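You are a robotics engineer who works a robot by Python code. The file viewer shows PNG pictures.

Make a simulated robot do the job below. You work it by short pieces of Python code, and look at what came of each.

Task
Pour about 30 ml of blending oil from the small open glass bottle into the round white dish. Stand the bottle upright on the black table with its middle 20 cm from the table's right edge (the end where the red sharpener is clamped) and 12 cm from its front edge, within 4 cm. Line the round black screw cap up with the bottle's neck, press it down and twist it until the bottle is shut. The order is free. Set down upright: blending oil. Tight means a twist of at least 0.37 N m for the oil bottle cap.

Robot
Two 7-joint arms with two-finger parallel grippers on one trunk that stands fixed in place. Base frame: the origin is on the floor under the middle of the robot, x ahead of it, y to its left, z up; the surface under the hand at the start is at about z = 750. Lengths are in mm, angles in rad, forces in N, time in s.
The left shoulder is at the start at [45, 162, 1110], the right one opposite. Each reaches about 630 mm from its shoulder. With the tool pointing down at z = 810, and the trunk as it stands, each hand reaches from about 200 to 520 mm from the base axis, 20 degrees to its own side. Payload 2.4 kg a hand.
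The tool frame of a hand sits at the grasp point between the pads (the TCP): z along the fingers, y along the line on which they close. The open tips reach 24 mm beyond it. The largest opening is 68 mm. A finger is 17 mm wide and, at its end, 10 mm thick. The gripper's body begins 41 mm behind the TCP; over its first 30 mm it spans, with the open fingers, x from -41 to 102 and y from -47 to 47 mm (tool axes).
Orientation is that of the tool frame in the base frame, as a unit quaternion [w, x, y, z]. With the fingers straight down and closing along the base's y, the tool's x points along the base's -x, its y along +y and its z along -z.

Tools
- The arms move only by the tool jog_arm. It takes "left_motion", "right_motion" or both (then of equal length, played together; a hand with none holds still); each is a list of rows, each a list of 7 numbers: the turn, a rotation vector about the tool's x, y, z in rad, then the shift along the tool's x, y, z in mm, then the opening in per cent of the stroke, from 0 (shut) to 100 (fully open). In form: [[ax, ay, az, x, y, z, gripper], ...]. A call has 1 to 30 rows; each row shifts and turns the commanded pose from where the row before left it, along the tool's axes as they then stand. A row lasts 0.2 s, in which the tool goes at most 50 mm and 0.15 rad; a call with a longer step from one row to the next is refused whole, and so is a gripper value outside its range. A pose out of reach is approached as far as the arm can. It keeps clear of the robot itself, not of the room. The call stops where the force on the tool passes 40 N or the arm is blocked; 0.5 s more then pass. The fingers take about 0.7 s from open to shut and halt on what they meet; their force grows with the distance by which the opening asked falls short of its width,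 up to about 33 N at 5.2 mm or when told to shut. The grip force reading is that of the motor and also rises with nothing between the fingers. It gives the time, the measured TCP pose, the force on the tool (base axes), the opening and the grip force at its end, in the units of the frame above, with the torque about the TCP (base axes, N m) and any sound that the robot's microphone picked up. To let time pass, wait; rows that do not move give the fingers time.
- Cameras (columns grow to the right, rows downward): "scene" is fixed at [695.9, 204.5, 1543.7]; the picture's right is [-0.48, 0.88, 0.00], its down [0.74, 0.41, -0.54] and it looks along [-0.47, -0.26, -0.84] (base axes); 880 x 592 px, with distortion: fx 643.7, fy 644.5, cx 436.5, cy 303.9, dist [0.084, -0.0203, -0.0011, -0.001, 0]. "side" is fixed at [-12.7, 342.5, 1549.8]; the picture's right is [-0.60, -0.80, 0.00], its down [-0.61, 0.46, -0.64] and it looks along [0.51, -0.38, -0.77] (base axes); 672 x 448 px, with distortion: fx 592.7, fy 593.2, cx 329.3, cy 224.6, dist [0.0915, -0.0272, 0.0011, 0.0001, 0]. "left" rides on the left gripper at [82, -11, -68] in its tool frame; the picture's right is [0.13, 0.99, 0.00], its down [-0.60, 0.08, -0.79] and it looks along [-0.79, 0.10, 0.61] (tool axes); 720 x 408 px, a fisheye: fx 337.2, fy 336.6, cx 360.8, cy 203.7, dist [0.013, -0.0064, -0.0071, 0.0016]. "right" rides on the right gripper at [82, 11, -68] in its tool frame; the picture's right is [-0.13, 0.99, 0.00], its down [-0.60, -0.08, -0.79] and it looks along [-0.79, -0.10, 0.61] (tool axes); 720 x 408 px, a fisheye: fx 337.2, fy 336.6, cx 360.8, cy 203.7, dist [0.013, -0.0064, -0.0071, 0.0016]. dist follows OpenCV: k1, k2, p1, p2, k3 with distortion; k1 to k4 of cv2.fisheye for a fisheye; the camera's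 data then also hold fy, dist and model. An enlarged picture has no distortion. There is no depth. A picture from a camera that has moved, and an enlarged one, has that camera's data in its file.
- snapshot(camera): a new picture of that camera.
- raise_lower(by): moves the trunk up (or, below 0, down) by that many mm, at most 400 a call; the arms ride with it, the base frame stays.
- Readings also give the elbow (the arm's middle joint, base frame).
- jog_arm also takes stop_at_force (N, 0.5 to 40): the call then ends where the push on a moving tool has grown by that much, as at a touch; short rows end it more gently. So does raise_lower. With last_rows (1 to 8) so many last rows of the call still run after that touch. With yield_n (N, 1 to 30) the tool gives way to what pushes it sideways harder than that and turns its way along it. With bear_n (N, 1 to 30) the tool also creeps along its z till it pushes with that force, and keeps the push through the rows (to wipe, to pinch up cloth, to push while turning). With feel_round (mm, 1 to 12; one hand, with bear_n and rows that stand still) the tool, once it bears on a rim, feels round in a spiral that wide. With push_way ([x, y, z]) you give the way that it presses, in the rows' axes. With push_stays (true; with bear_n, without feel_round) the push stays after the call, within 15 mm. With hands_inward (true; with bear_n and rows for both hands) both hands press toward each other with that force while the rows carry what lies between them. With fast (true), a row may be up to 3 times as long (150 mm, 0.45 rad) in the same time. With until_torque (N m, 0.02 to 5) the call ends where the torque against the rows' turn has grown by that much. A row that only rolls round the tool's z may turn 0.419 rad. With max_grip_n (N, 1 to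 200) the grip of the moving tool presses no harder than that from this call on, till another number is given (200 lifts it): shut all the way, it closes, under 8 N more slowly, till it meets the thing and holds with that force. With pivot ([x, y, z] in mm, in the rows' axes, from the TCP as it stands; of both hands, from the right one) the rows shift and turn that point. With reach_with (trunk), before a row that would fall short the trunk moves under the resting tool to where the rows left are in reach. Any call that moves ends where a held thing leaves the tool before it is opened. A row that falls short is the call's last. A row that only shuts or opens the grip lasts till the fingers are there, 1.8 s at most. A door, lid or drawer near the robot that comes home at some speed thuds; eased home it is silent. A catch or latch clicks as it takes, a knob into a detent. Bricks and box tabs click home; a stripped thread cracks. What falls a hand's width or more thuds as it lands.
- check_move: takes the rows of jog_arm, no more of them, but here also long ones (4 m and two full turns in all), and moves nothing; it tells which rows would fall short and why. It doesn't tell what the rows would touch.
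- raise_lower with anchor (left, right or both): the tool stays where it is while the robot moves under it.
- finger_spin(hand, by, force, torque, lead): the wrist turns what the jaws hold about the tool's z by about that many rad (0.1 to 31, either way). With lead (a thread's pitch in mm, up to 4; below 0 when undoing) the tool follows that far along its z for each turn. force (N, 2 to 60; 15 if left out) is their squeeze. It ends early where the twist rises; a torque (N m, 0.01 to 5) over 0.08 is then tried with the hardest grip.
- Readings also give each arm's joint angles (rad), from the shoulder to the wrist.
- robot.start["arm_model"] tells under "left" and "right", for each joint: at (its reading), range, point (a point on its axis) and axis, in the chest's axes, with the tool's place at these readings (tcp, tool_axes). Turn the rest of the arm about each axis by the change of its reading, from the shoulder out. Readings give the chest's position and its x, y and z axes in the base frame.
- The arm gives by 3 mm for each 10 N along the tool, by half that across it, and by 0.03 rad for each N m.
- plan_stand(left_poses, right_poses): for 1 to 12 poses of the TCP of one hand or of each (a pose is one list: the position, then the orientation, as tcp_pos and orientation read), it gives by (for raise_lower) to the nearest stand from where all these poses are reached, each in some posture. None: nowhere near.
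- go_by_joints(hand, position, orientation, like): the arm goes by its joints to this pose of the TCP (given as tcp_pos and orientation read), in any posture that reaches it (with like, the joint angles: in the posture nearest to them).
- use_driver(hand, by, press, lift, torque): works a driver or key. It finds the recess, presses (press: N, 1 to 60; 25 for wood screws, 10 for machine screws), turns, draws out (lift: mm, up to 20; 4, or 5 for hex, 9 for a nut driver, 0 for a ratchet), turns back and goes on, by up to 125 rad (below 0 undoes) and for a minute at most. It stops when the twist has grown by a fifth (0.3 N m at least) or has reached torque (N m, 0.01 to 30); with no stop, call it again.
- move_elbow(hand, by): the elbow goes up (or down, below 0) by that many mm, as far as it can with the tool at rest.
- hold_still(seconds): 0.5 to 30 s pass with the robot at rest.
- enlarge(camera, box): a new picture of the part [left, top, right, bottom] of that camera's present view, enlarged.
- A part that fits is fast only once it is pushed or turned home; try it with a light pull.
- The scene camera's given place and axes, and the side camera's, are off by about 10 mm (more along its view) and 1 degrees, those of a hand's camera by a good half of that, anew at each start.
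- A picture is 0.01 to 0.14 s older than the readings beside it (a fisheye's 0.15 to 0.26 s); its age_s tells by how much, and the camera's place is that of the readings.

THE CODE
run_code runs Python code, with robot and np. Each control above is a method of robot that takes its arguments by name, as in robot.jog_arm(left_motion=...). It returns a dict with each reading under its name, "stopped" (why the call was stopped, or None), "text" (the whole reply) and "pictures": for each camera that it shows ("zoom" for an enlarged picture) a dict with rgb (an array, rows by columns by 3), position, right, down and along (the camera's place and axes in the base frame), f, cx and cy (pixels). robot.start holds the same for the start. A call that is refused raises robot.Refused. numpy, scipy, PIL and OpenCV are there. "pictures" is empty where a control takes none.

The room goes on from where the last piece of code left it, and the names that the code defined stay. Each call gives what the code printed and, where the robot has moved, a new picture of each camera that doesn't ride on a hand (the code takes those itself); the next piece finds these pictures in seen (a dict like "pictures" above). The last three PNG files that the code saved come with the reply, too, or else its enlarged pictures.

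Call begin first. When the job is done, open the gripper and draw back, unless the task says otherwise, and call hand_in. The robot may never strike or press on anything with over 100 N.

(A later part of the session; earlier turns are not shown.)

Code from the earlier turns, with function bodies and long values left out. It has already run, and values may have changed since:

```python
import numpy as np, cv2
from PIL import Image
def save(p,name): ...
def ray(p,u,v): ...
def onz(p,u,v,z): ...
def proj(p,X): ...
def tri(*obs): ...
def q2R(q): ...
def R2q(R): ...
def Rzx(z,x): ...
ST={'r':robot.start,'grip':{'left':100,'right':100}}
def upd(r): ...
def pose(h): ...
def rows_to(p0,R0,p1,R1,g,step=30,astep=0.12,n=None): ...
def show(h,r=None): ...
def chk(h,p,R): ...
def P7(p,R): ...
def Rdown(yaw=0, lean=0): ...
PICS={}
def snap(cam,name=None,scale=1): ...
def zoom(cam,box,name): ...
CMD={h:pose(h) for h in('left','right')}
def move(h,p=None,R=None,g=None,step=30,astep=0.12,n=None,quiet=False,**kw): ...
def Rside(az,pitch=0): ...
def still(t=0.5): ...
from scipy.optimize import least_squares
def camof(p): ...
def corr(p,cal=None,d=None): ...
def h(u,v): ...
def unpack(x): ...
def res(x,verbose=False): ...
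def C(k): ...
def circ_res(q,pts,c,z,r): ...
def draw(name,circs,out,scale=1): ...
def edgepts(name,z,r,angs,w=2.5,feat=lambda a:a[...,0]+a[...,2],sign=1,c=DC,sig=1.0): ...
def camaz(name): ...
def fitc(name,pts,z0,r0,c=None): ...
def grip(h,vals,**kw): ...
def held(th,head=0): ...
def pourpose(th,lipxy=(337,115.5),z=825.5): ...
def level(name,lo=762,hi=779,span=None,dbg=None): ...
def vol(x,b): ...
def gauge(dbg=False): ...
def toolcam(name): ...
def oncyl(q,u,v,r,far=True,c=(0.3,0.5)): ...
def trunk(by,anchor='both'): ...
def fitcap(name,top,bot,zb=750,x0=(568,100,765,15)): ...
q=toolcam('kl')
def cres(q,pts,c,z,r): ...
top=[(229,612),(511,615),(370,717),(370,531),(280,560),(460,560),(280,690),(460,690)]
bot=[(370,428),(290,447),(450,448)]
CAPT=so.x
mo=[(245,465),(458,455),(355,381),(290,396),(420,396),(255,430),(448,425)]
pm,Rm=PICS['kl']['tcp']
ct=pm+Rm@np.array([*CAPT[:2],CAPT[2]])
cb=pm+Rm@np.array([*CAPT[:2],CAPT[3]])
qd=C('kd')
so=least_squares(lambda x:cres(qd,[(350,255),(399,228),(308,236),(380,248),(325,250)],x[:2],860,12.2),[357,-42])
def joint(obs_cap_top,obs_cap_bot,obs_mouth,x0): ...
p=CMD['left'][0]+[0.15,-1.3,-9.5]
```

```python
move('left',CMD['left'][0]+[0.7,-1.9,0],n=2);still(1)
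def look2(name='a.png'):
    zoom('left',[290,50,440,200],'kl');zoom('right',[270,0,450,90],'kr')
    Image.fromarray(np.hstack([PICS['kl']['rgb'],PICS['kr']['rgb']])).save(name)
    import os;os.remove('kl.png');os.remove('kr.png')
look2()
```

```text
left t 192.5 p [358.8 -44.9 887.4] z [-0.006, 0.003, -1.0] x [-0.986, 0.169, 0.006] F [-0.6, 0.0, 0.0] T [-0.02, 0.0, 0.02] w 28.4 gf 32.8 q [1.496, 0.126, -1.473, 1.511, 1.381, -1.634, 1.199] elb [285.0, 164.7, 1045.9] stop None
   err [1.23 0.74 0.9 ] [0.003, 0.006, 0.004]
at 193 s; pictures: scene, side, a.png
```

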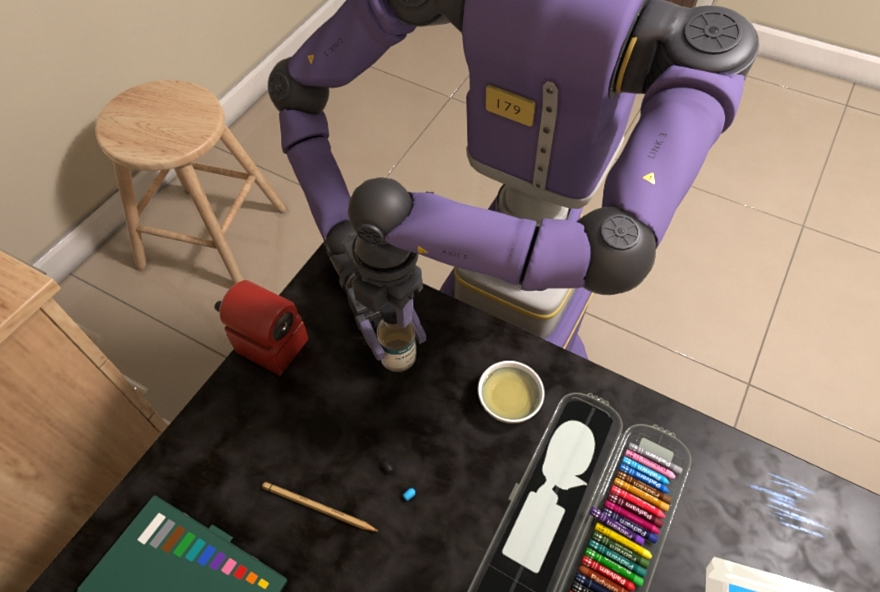

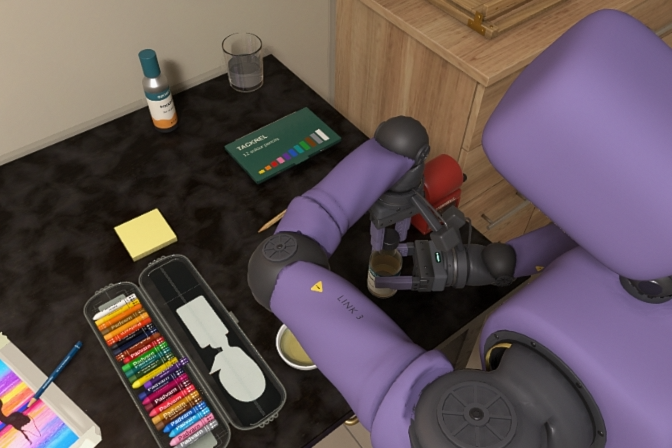

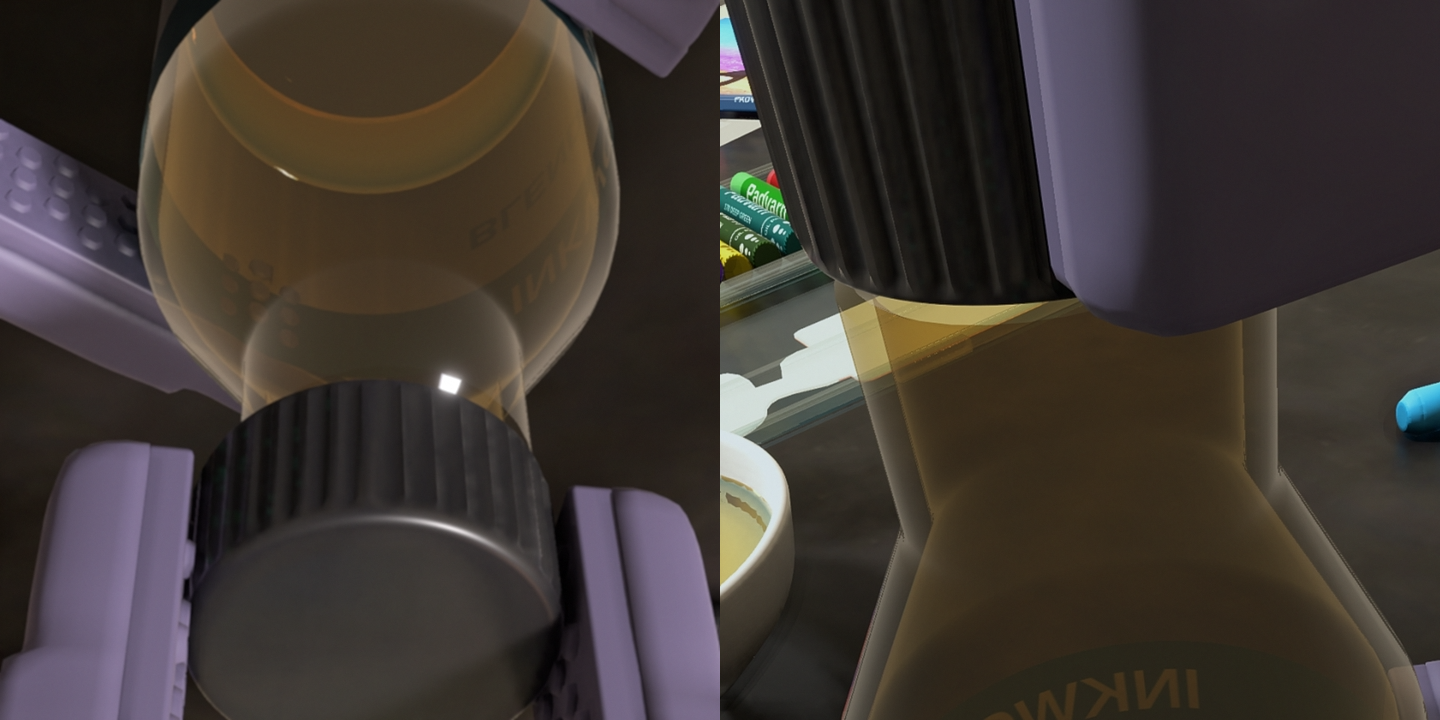

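```python
p=CMD['left'][0]+[0,0.5,0];move('left',p,n=1,quiet=True);PK=p.copy()
r=move('left',p+[0,0,-17],step=0.7,stop_at_force=5);print(r['text'][-400:]);still(1);show('left');show('right')
look2()
```

```text
resync [ 1.43  2.24 15.7 ] [0. 0. 0.]
left t 195.8 p [359.  -42.9 885.2] z [-0.004, 0.002, -1.0] x [-0.985, 0.171, 0.004] F [-0.7, 0.3, 0.1] T [-0.01, -0.01, 0.0] w 28.4 gf 32.0 q [1.491, 0.134, -1.475, 1.515, 1.375, -1.63, 1.196] elb [284.3, 169.1, 1047.5] stop stopped in row 7 (left hand): the force on the tool changed by as much as was asked; the commanded pose now lies on the row's line, as far along as the tool got
   err [ 1.43  2.24 15.7 ] [0.002, 0.004, 0.002]
935.1]
left joints allow a turn about the tool's z of: [4.189, -1.92]
trunk travel left (down, up): [-304.0, 545.0]
chest position: [32.1, -0.5, 1092.1]
chest axes: [[0.9932, 0.0001, -0.1163], [0.0, 1.0, 0.0012], [0.1163, -0.0012, 0.9932]]
stopped in row 7 (left hand): the force on the tool changed by as much as was asked; the commanded pose now lies on the row's line, as far along as the tool got
left t 196.8 p [359.  -42.9 885.3] z [-0.006, 0.003, -1.0] x [-0.986, 0.169, 0.006] F [0.2, 0.7, 1.0] T [0.0, 0.0, -0.01] w 28.4 gf 32.4 q [1.491, 0.134, -1.475, 1.517, 1.375, -1.63, 1.197] elb [283.1, 170.4, 1045.2] stop None
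right t 196.8 p [353.2 -49.  805.1] z [0.575, 0.818, 0.008] x [0.0, -0.009, 1.0] F [-0.6, -0.2, 0.0] T [0.0, 0.0, 0.0] w 47.2 gf 32.3 q [0.604, 0.84, -1.379, 1.653, -2.358, -0.538, -0.03] elb [133.8, -321.5, 935.8] stop None
at 197 s; pictures: scene, side, a.png
```

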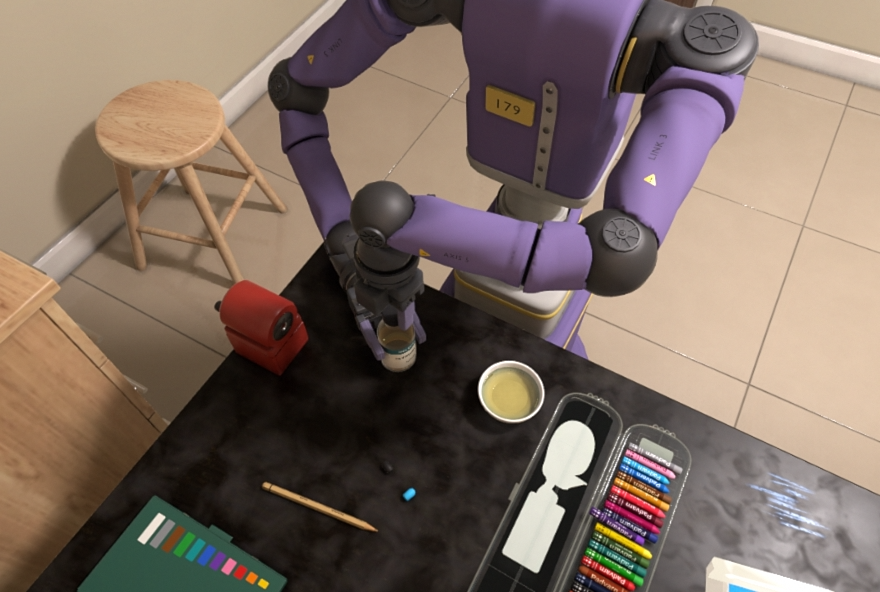

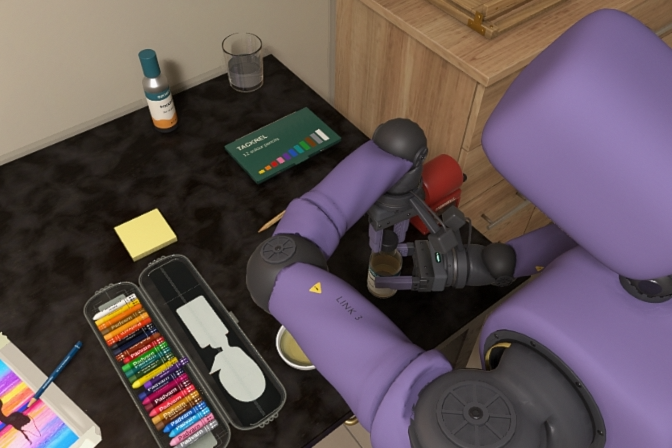

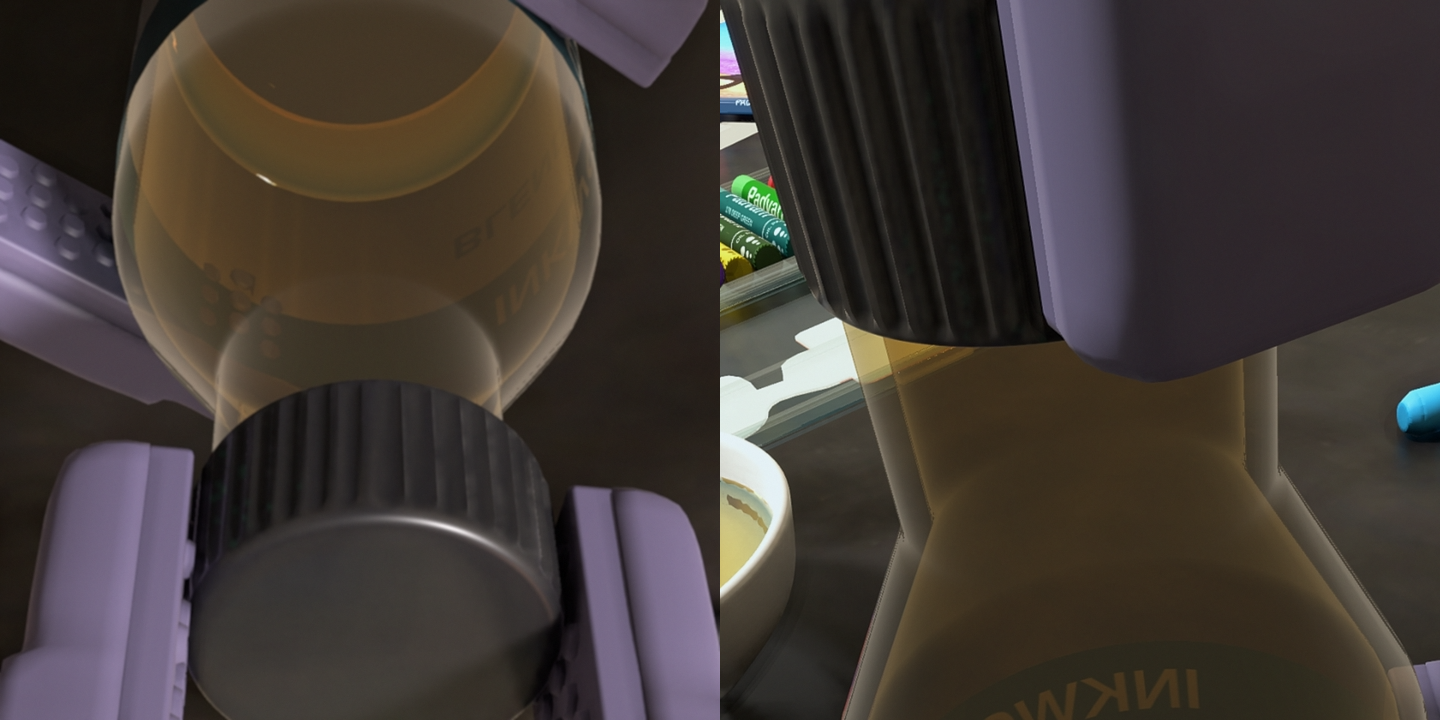

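```python
move('left',CMD['left'][0]+[0,-0.8,0.5],n=1,quiet=True)
r=upd(robot.jog_arm(left_motion=[[0,0,0,0,0,0,30]]*5,bear_n=8,feel_round=2.5));print(r['text'][-700:]);show('left')
still(1);show('left');show('right');CMD['left']=pose('left')
look2()
```

```text
8, 0.627, 0.323, 0.628]
right_force: [1.5, 2.7, 0.0]
right_mean force: [0.23, 0.24, 0.07]
right_ft_torque: [-0.06, 0.1, -0.02]
right_grip_width: 47.2
right_grasp_force: 32.2
right_joint angles: [0.606, 0.841, -1.379, 1.655, -2.356, -0.532, -0.03]
right_elbow: [133.8, -321.5, 935.8]
left joints allow a turn about the tool's z of: [4.189, -1.92]
the left tool went since the first touch: [-0.9, 1.0, -8.5]
trunk travel left (down, up): [-304.0, 545.0]
chest position: [32.2, -0.6, 1092.0]
chest axes: [[0.9932, 0.0001, -0.1164], [0.0, 1.0, 0.0013], [0.1164, -0.0013, 0.9932]]
stopped in row 5 (left hand): it sank and bears again, or is held from two sides; the commanded pose is now the measured one
left t 212.1 p [357.9 -44.2 876. ] z [-0.004, 0.0, -1.0] x [-0.983, 0.181, 0.004] F [-1.1, -1.5, -0.6] T [-0.07, -0.03, 0.02] w 28.4 gf 32.5 q [1.452, 0.134, -1.464, 1.517, 1.335, -1.63, 1.183] elb [284.3, 164.8, 1037.1] stop stopped in row 5 (left hand): it sank and bears again, or is held from two sides; the commanded pose is now the measured one
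left t 213.1 p [357.7 -44.1 876. ] z [-0.004, 0.0, -1.0] x [-0.983, 0.181, 0.004] F [-1.4, -1.6, -0.3] T [-0.03, 0.0, 0.0] w 28.4 gf 32.7 q [1.452, 0.134, -1.464, 1.518, 1.335, -1.63, 1.183] elb [284.3, 164.8, 1037.1] stop None
right t 213.1 p [353.4 -48.8 805.1] z [0.576, 0.817, 0.005] x [0.002, -0.007, 1.0] F [0.7, 2.4, 1.0] T [-0.08, 0.06, -0.03] w 47.2 gf 32.0 q [0.604, 0.84, -1.379, 1.655, -2.356, -0.532, -0.03] elb [133.8, -321.5, 935.8] stop None
at 213 s; pictures: scene, side, a.png
```

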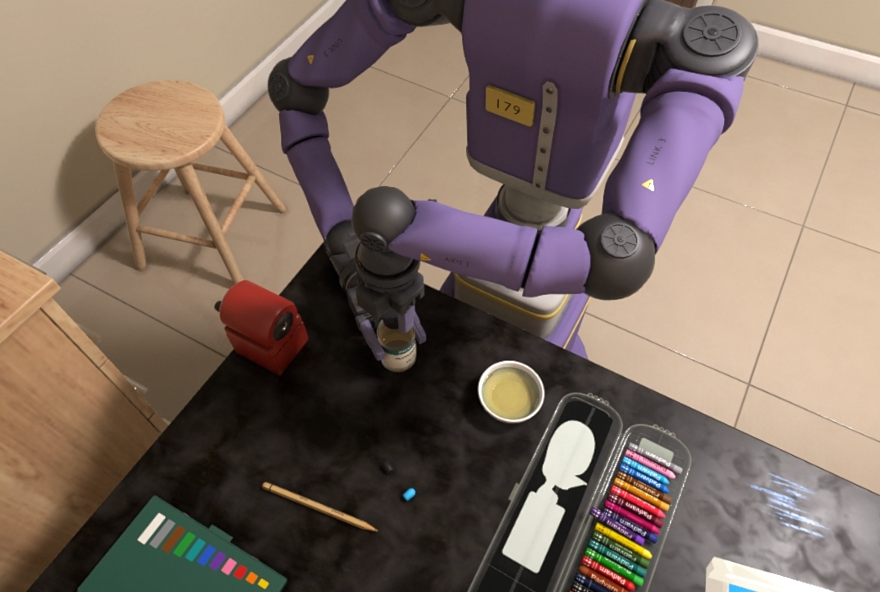

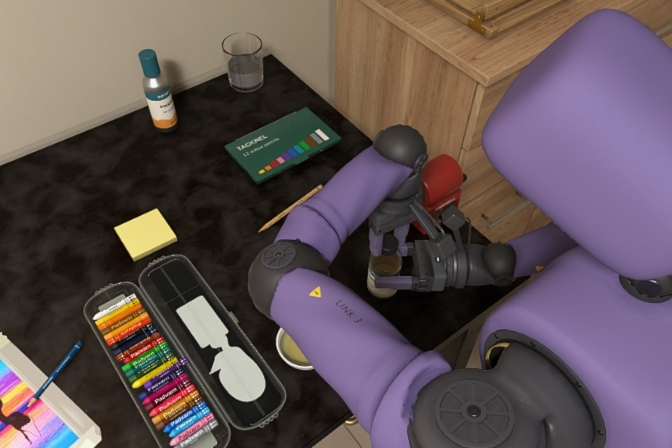

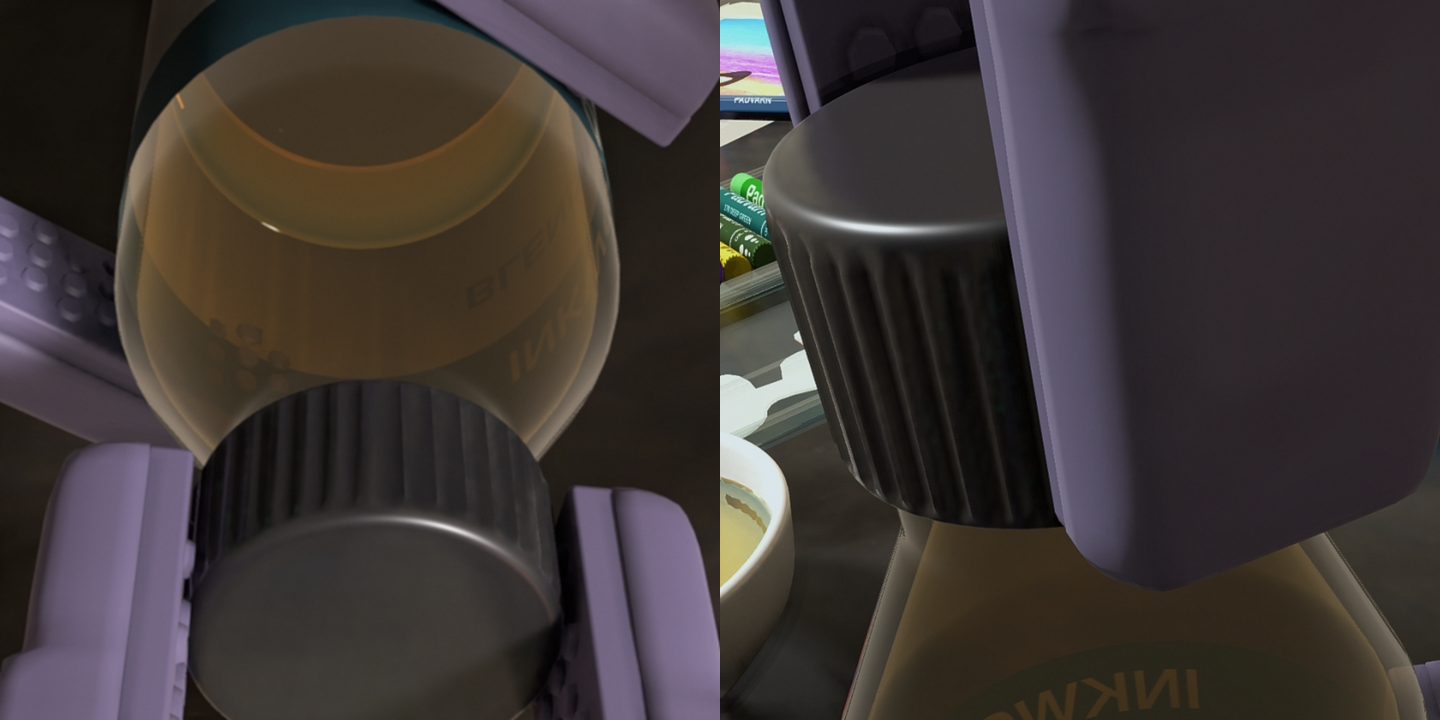

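```python
def twist(n,da,tq,bear=8):
    kw=dict(until_torque=tq)
    if bear: kw['bear_n']=bear
    r=upd(robot.jog_arm(left_motion=[[0,0,da,0,0,0,0]]*n,**kw));ST['grip']['left']=0
    p,R=pose('left');CMD['left']=(p,R)
    print('yaw %.1f'%np.degrees(np.arctan2(-R[1,0],-R[0,0])),p,'F',r['left_force'],'T',r['left_ft_torque'],'RF',r['right_force'],'RT',r['right_ft_torque'],'w',r['left_grip_width'],r['stopped'],[l for l in r['text'].split('\n') if 'sound' in l or 'hear' in l or 'allow' in l])
    return r
for i in range(3):
    r=twist(20,0.05,0.2)
    if r['stopped']: break
still(1);show('left');show('right');look2()
```

```text
yaw -67.7 [357.1 -44.1 876.6] F [-3.0, -2.8, 6.6] T [-0.07, 0.08, 0.03] RF [2.5, 1.6, -0.3] RT [-0.05, 0.01, -0.03] w 28.4 None ["left joints allow a turn about the tool's z of: [3.142, -2.967]"]
yaw -124.7 [357.3 -44.9 874.2] F [-3.6, -1.7, 7.9] T [-0.1, 0.07, 0.0] RF [2.9, 2.4, 0.4] RT [-0.04, 0.13, -0.05] w 28.4 None ["left joints allow a turn about the tool's z of: [2.094, -4.014]"]
yaw 177.7 [355.5 -43.9 874.6] F [-5.1, 0.6, 8.0] T [-0.05, 0.21, 0.06] RF [2.6, 0.5, 0.3] RT [0.03, 0.13, -0.07] w 28.4 None ["left joints allow a turn about the tool's z of: [1.047, -5.061]"]
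left t 227.2 p [355.5 -43.8 874.6] z [-0.004, 0.002, -1.0] x [0.999, -0.04, -0.004] F [-4.4, 0.9, 6.5] T [-0.06, 0.15, 0.06] w 28.4 gf 32.5 q [1.524, 0.134, -1.564, 1.513, 1.414, -1.546, -1.801] elb [284.5, 167.9, 1050.9] stop None
right t 227.2 p [353.7 -49.1 805.1] z [0.579, 0.816, 0.007] x [0.002, -0.01, 1.0] F [3.1, 1.0, 0.2] T [0.08, 0.08, -0.04] w 47.2 gf 32.0 q [0.607, 0.838, -1.381, 1.648, -2.358, -0.539, -0.023] elb [135.5, -324.4, 936.0] stop None
at 227 s; pictures: scene, side, a.png
```

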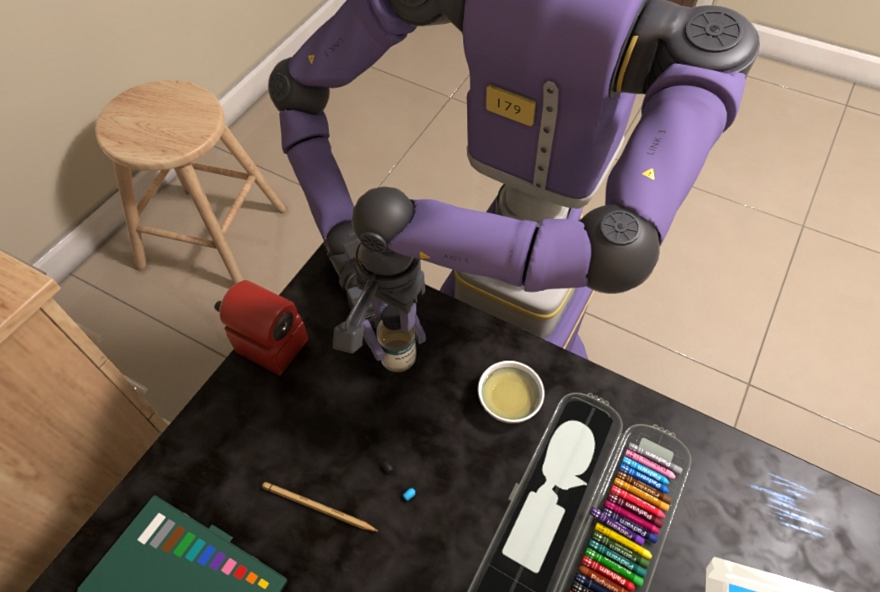

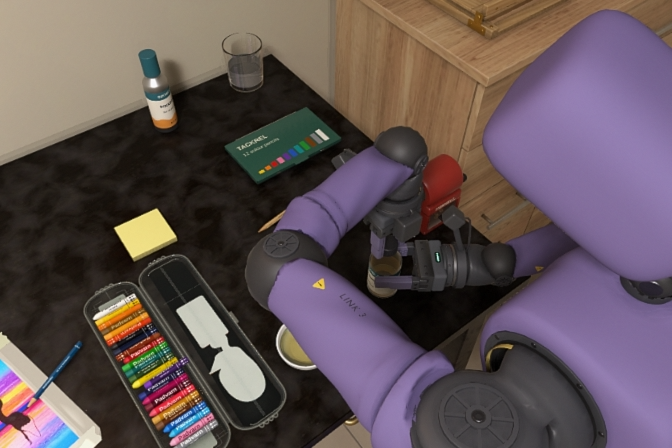

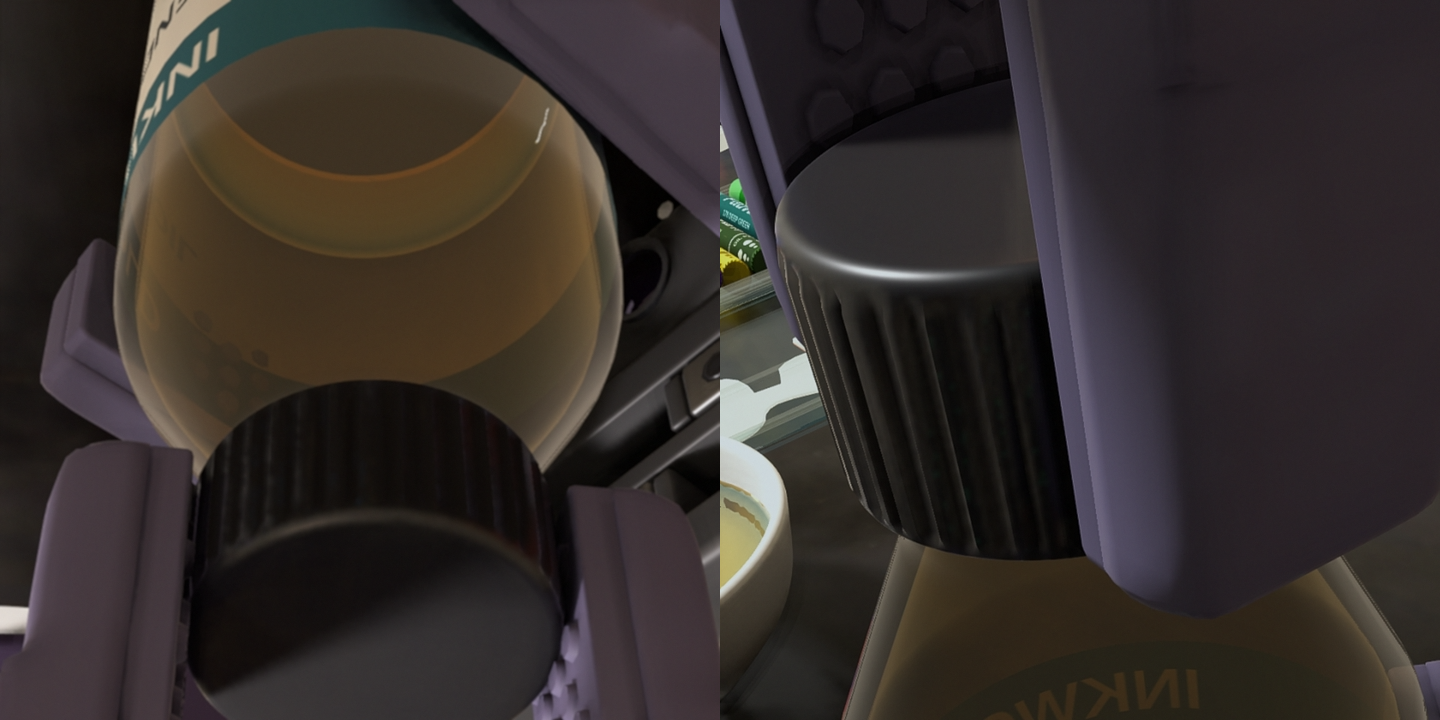

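```python
def regrip(back):
    upd(robot.jog_arm(left_motion=[[0,0,0,0,0,-0.8,0]]*2))
    grip('left',[45,52,60,60])
    n=int(np.ceil(back/0.25));r=upd(robot.jog_arm(left_motion=[[0,0,-back/n,0,0,0,60]]*n));still();show('left')
    CMD['left']=pose('left')
regrip(3.0);look2('a.png')
grip('left',[52,46,41,36,30,0,0]);still();show('left');look2('b.png')
```

```text
left t 229.9 p [355.6 -44.  874.3] z [-0.006, 0.002, -1.0] x [0.999, -0.038, -0.006] F [0.1, 0.5, 0.6] T [0.0, -0.01, 0.01] w 40.3 gf 0.1 q [1.524, 0.133, -1.564, 1.51, 1.415, -1.552, -1.799] elb [284.5, 167.9, 1050.9] stop None
left t 233.2 p [356.3 -43.8 872.6] z [0.0, 0.004, -1.0] x [-0.984, 0.179, 0.0] F [-0.5, 0.0, 0.4] T [0.02, 0.0, 0.0] w 40.3 gf 0.0 q [1.37, 0.117, -1.374, 1.51, 1.244, -1.705, 1.157] elb [279.0, 165.7, 1019.5] stop None
left t 235.1 p [356.3 -43.6 872.5] z [-0.002, 0.004, -1.0] x [-0.984, 0.177, 0.002] F [-0.7, -0.3, 0.7] T [-0.06, -0.01, 0.0] w 28.2 gf 32.8 q [1.368, 0.119, -1.372, 1.51, 1.244, -1.705, 1.157] elb [278.0, 167.1, 1019.9] stop None
left t 235.6 p [356.3 -43.6 872.5] z [-0.002, 0.004, -1.0] x [-0.984, 0.177, 0.002] F [-0.9, -1.4, 0.8] T [-0.03, -0.03, -0.01] w 28.2 gf 32.8 q [1.368, 0.119, -1.372, 1.51, 1.244, -1.705, 1.157] elb [278.0, 167.1, 1019.9] stop None
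at 236 s; pictures: scene, side, a.png, b.png
```

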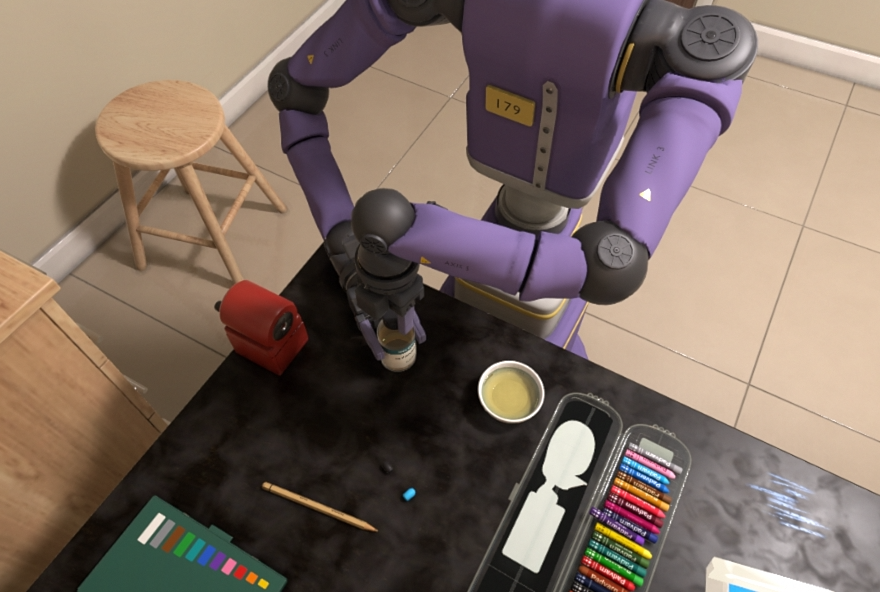

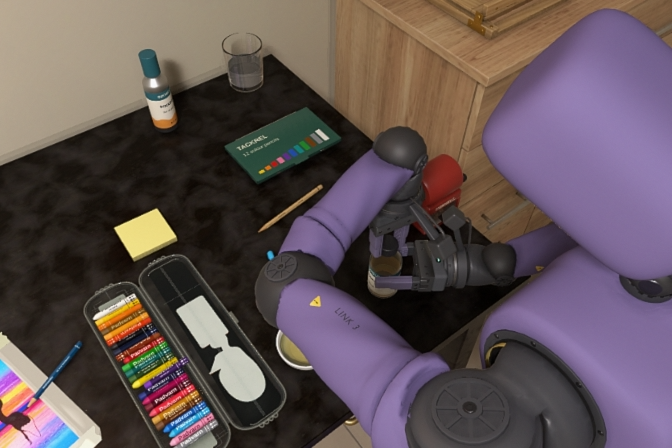

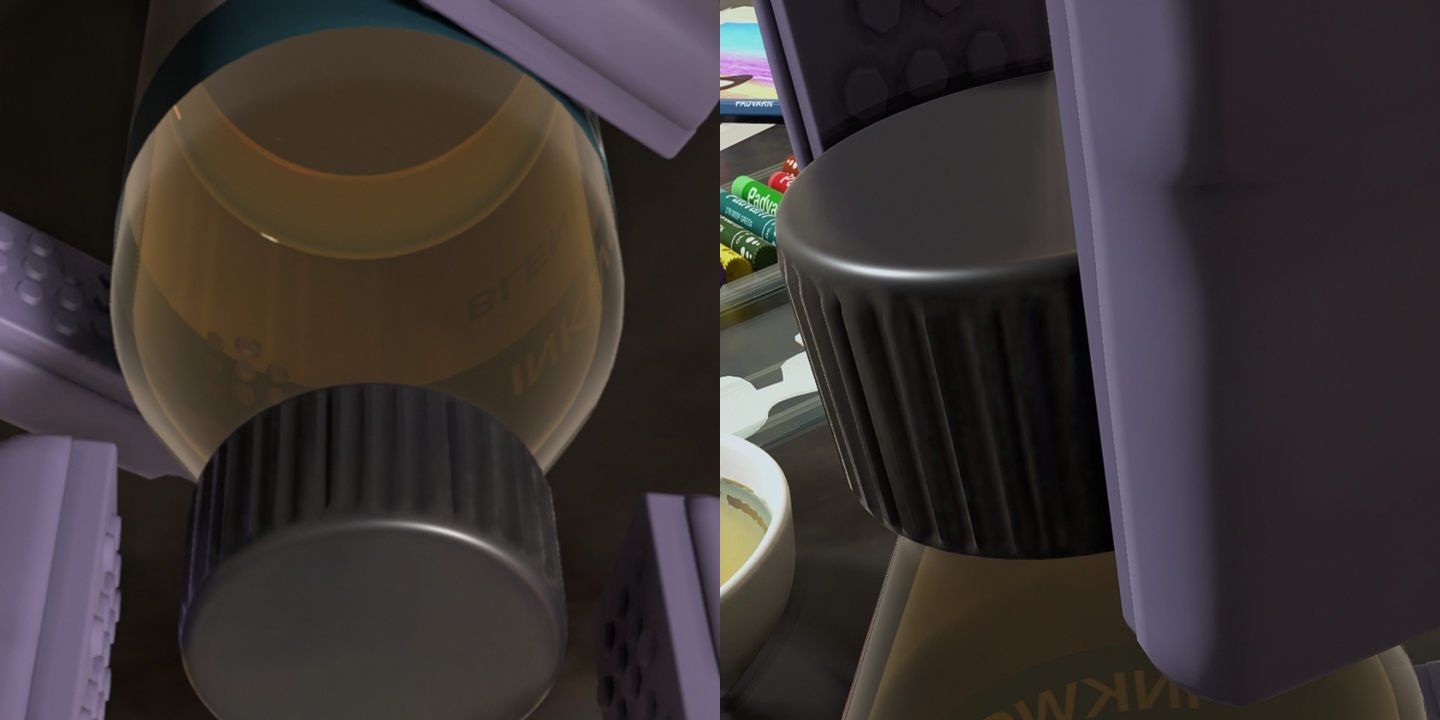

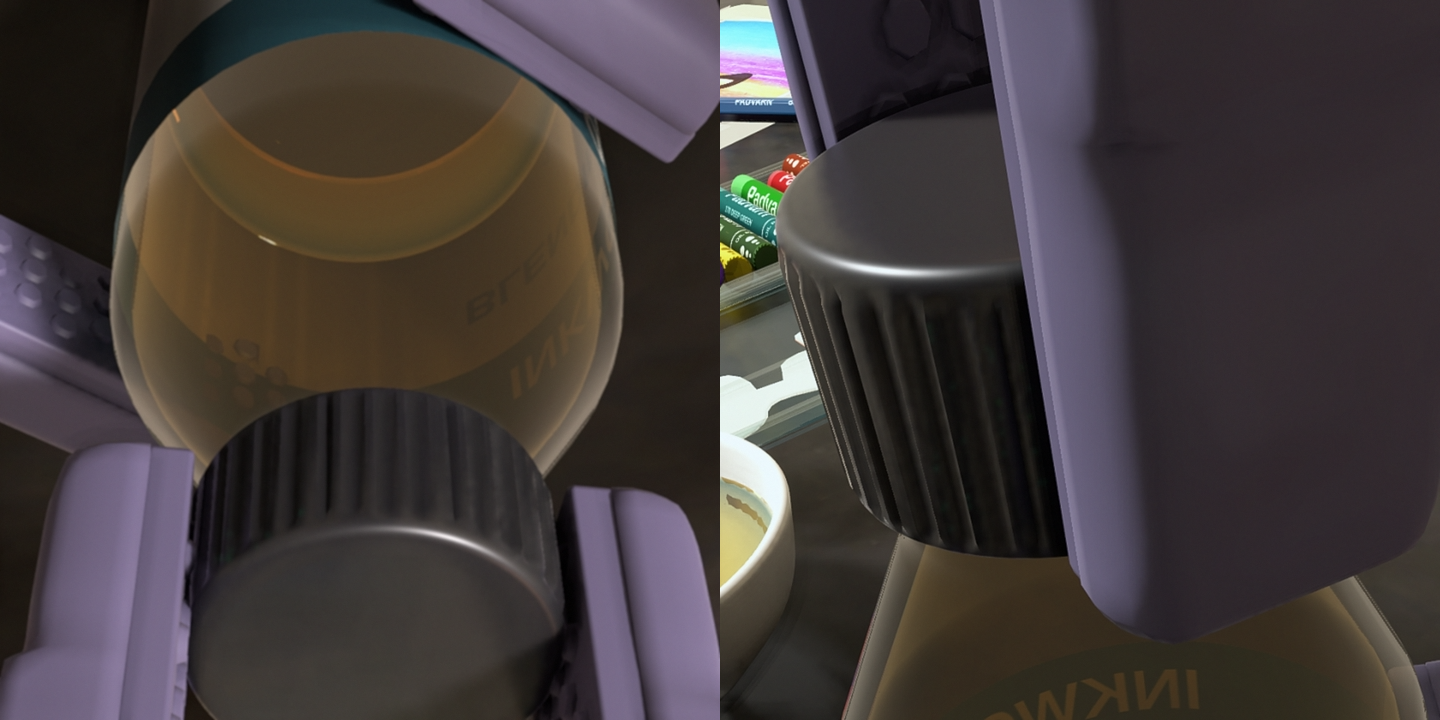

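```python
for i in range(5):
    r=twist(15,0.04,0.18,bear=7)
    if r['stopped'] or r['left_ft_torque'][2]>0.2: break
still(1);show('left');show('right');look2()
```

```text
yaw -44.3 [356.  -43.7 872.1] F [-1.6, -2.4, 6.7] T [-0.03, 0.04, 0.0] RF [1.2, 1.1, 0.8] RT [-0.07, 0.08, -0.05] w 28.2 None ["left joints allow a turn about the tool's z of: [3.491, -2.618]"]
yaw -78.4 [357.4 -45.  871.3] F [-2.0, -1.8, 7.7] T [0.0, -0.01, 0.06] RF [2.1, 2.1, 0.8] RT [-0.04, 0.05, 0.0] w 28.2 None ["left joints allow a turn about the tool's z of: [2.967, -3.142]"]
yaw -87.5 [357.6 -44.  872.4] F [-1.3, 0.7, 0.1] T [0.01, 0.03, -0.06] RF [0.6, -0.3, 0.5] RT [0.0, 0.05, 0.08] w 28.2 stopped in row 5 (left hand): the torque grew by the amount asked; the commanded pose is now the measured one ["left joints allow a turn about the tool's z of: [2.793, -3.316]"]
left t 245.0 p [358.  -43.9 873. ] z [0.0, -0.003, -1.0] x [-0.044, 0.999, -0.003] F [0.5, -0.4, 0.0] T [-0.03, -0.05, -0.09] w 28.2 gf 32.3 q [1.428, 0.131, -1.45, 1.513, 1.312, -1.634, -0.169] elb [282.5, 170.0, 1030.7] stop None
right t 245.0 p [352.9 -48.9 806.6] z [0.58, 0.815, 0.004] x [0.004, -0.008, 1.0] F [-0.1, 1.0, 0.6] T [0.0, -0.04, 0.11] w 47.2 gf 31.9 q [0.602, 0.84, -1.375, 1.655, -2.353, -0.531, -0.031] elb [136.0, -321.9, 933.2] stop None
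at 245 s; pictures: scene, side, a.png
```

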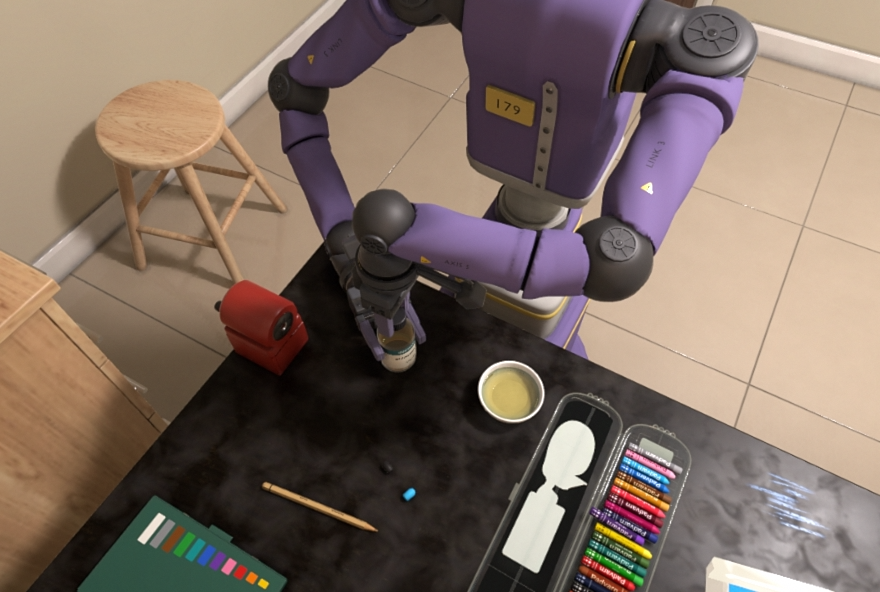

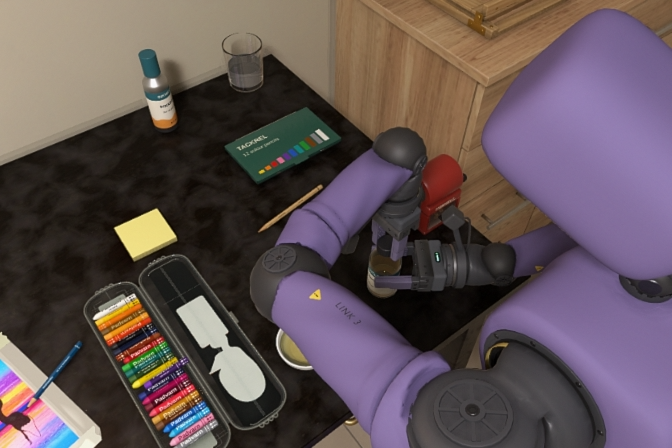

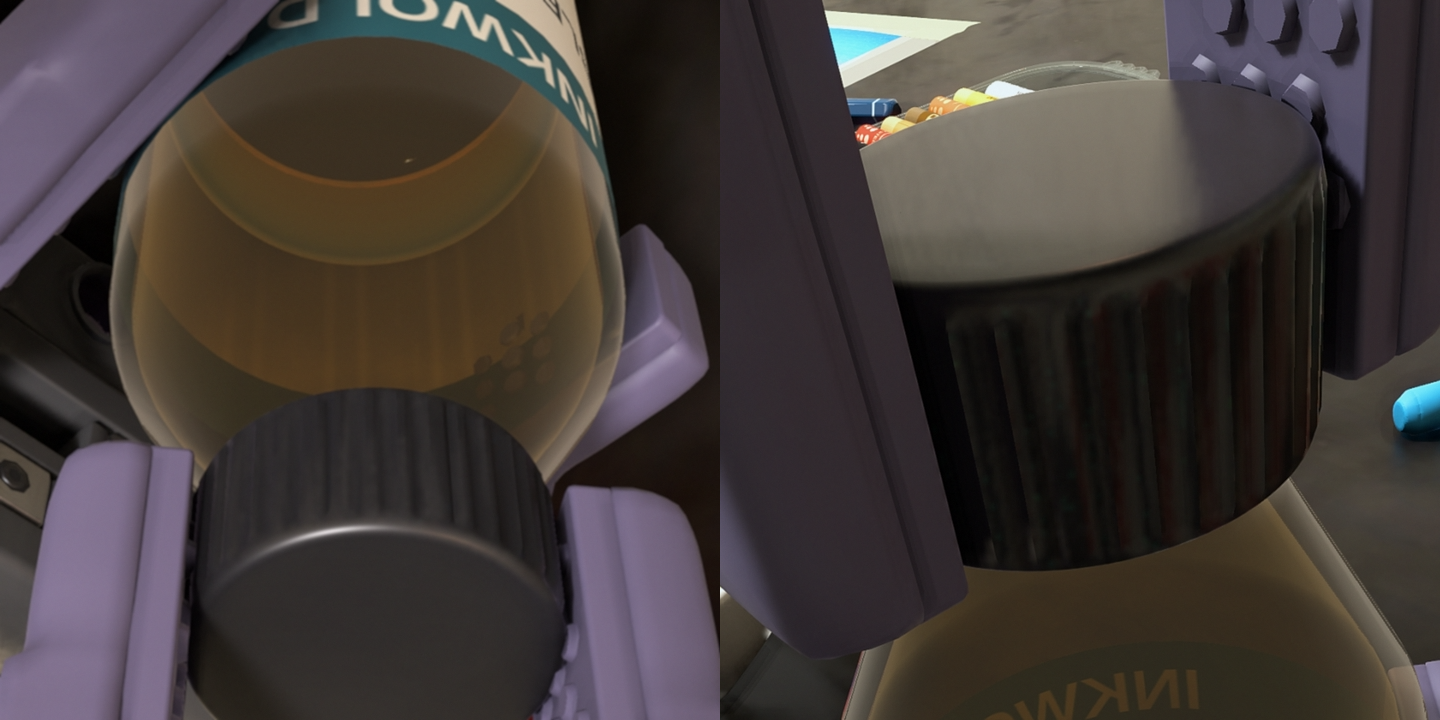

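```python
upd(robot.jog_arm(left_motion=[[0,0,0,0,0,0.7,0]]*2))
for i in range(25):
    r=upd(robot.jog_arm(left_motion=[[0,0,0.01,0,0,0.004,0]]*2+[[0,0,0,0,0,0,0]]))
    R=pose('left')[1]
    print(i,'yaw %.1f'%np.degrees(np.arctan2(-R[1,0],-R[0,0])),r['left_force'],r['left_ft_torque'],r['right_force'],r['right_ft_torque'],r['left_grip_width'],r['stopped'],[l for l in r['text'].split('\n') if 'sound' in l or 'hear' in l or 'crack' in l])
    if r['stopped'] or r['left_ft_torque'][2]>=0.46: break
for k in range(3): r=still(0.5);print(r['left_ft_torque'],r['right_ft_torque'])
look2()
```

```text
0 yaw -88.4 [0.0, 0.8, 3.7] [0.04, -0.01, 0.17] [-2.3, -0.6, -0.4] [0.12, -0.08, -0.15] 28.2 None []
1 yaw -89.4 [0.9, 1.5, 5.2] [0.04, -0.03, 0.28] [-1.4, 1.3, -0.2] [0.06, -0.08, -0.21] 28.2 None []
2 yaw -90.3 [-0.2, 0.6, 7.7] [0.02, 0.05, 0.31] [-1.7, 0.7, 0.0] [0.14, 0.03, -0.27] 28.2 None []
3 yaw -91.5 [2.2, -0.2, 5.7] [0.04, -0.11, 0.29] [-2.3, 1.1, 0.5] [0.01, -0.05, -0.26] 28.2 None []
4 yaw -92.4 [1.2, 0.7, 5.4] [-0.01, -0.06, 0.31] [-3.0, 0.6, 0.2] [0.07, -0.07, -0.32] 28.2 None []
5 yaw -93.7 [2.2, -0.5, 5.1] [-0.03, -0.08, 0.41] [-2.3, 1.7, 0.2] [0.01, -0.06, -0.35] 28.2 None []
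6 yaw -94.6 [0.5, 1.3, 4.9] [0.03, -0.01, 0.38] [-2.4, 0.1, 0.1] [0.07, -0.05, -0.34] 28.2 None []
7 yaw -96.0 [-1.5, -1.9, 2.4] [-0.05, 0.01, 0.45] [-0.6, 1.7, 0.6] [-0.05, 0.06, -0.45] 28.2 None []
8 yaw -96.9 [0.2, -1.1, 4.4] [0.0, -0.09, 0.48] [0.2, 1.0, 0.1] [0.0, -0.11, -0.49] 28.2 None []
[-0.01, -0.08, 0.44] [-0.02, -0.11, -0.43]
[0.02, -0.1, 0.43] [-0.01, -0.09, -0.45]
[-0.01, -0.07, 0.45] [-0.05, -0.05, -0.46]
at 254 s; pictures: scene, side, a.png
```

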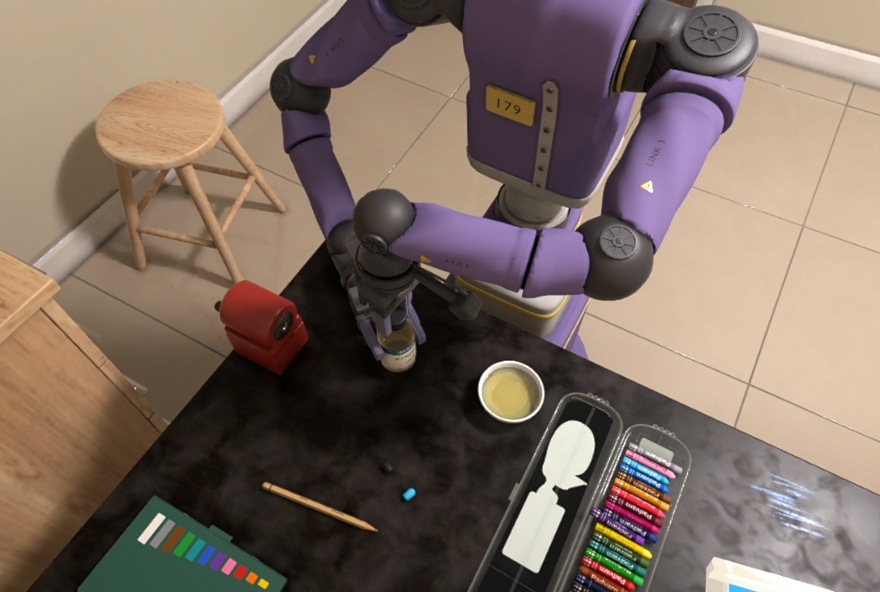

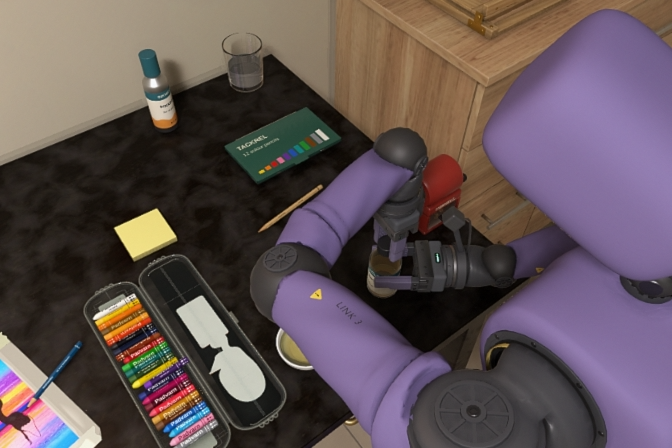

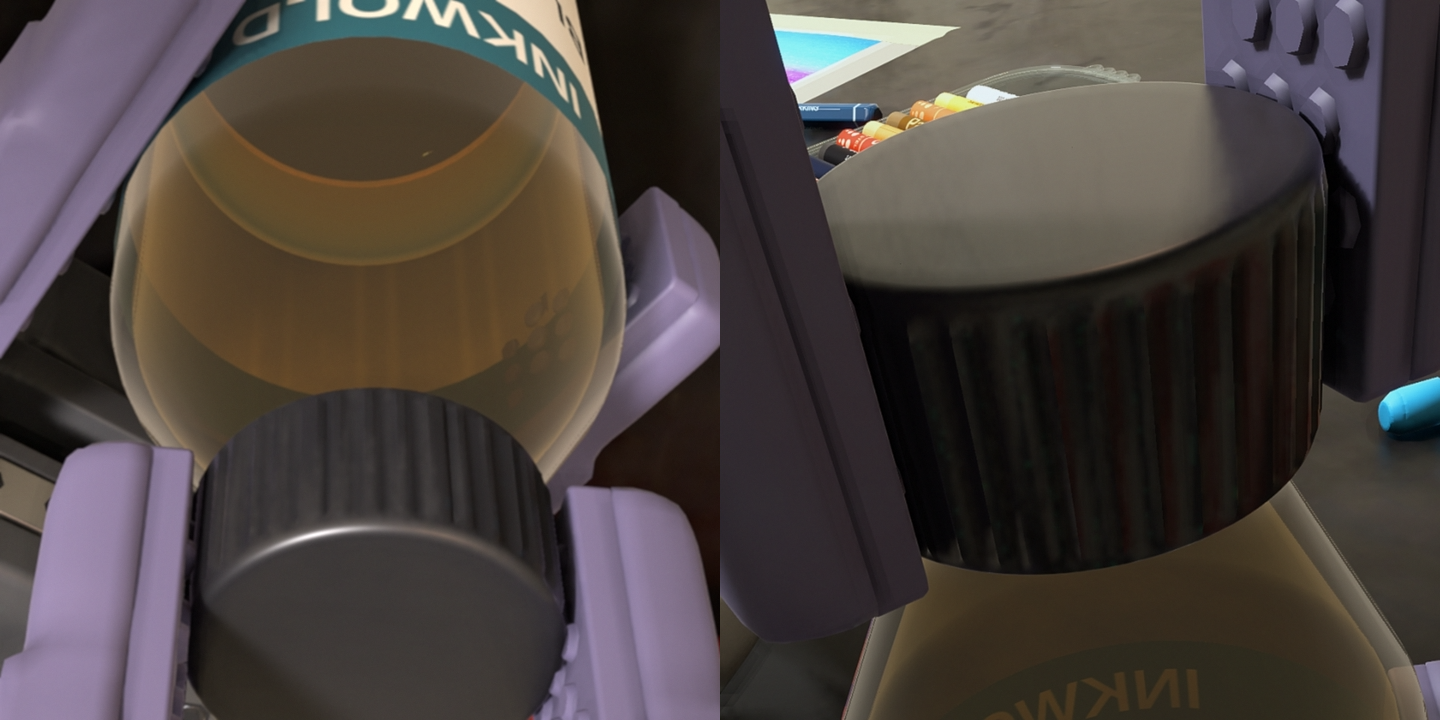

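```python
r=upd(robot.jog_arm(left_motion=[[0,0,0.011,0,0,0.004,0]]*2+[[0,0,0,0,0,0,0]]))
for k in range(3): r=still(0.5);print(r['left_ft_torque'],r['right_ft_torque'],r['left_force'])
print([l for l in r['text'].split('\n') if 'sound' in l or 'hear' in l or 'crack' in l])
for i in range(5):
    r=upd(robot.jog_arm(left_motion=[[0,0,0,0,0,-0.5,0]]*2+[[0,0,0,0,0,0,0]]*2));print('pull',r['left_tcp_pos'],r['left_force'],r['right_force'],r['left_ft_torque'])
    if r['left_force'][2]<-3.5: break
look2()
upd(robot.jog_arm(left_motion=[[0,0,0,0,0,0.6*(i+1)/2,0]]*2))
grip('left',[38,42,48,56,70,70]);CMD['left']=pose('left')
move('left',CMD['left'][0]+[0,0,45],step=8);still(1);show('right')
look2('b.png')
```

```text
[-0.02, -0.07, 0.46] [-0.01, -0.09, -0.44] [1.0, -1.1, 4.3]
[0.01, -0.05, 0.49] [-0.06, -0.15, -0.49] [0.7, -0.3, 5.4]
[0.0, -0.03, 0.48] [-0.07, -0.14, -0.47] [1.0, -1.3, 5.8]
[]
pull [357.0, -44.5, 872.2] [0.0, -2.4, 2.8] [-0.5, 1.3, 1.0] [-0.06, -0.05, 0.48]
pull [357.6, -45.2, 873.1] [-0.6, -3.1, -0.7] [0.7, 2.6, 1.5] [-0.05, 0.03, 0.43]
pull [356.8, -45.3, 873.5] [1.5, -1.2, -1.8] [-1.4, 2.0, 4.1] [-0.02, -0.06, 0.45]
pull [358.3, -44.8, 874.4] [0.1, -1.8, -4.1] [0.9, 2.3, 6.0] [0.0, -0.03, 0.45]
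left t 263.2 p [357.5 -45.2 873.7] z [-0.002, -0.004, -1.0] x [0.162, 0.987, -0.004] F [0.0, 0.5, 0.3] T [-0.01, -0.01, -0.02] w 47.1 gf 0.0 q [1.435, 0.133, -1.457, 1.513, 1.319, -1.63, -0.372] elb [280.2, 167.3, 1033.5] stop None
left t 264.8 p [357.3 -44.3 918.3] z [-0.002, -0.004, -1.0] x [0.162, 0.987, -0.004] F [-0.6, -0.6, 0.4] T [0.02, -0.02, 0.0] w 47.1 gf 0.0 q [1.52, 0.131, -1.382, 1.538, 1.401, -1.726, -0.353] elb [287.1, 167.0, 1056.7] stop None
   err [-0.2  0.9 -0.4] [0.0, 0.0, 0.0]
right t 265.8 p [352.5 -49.3 805.5] z [0.583, 0.813, 0.004] x [0.004, -0.008, 1.0] F [0.0, 0.0, -0.2] T [0.01, -0.01, -0.02] w 47.2 gf 32.6 q [0.597, 0.84, -1.372, 1.658, -2.349, -0.531, -0.037] elb [134.4, -321.4, 935.9] stop None
at 266 s; pictures: scene, side, a.png, b.png
```

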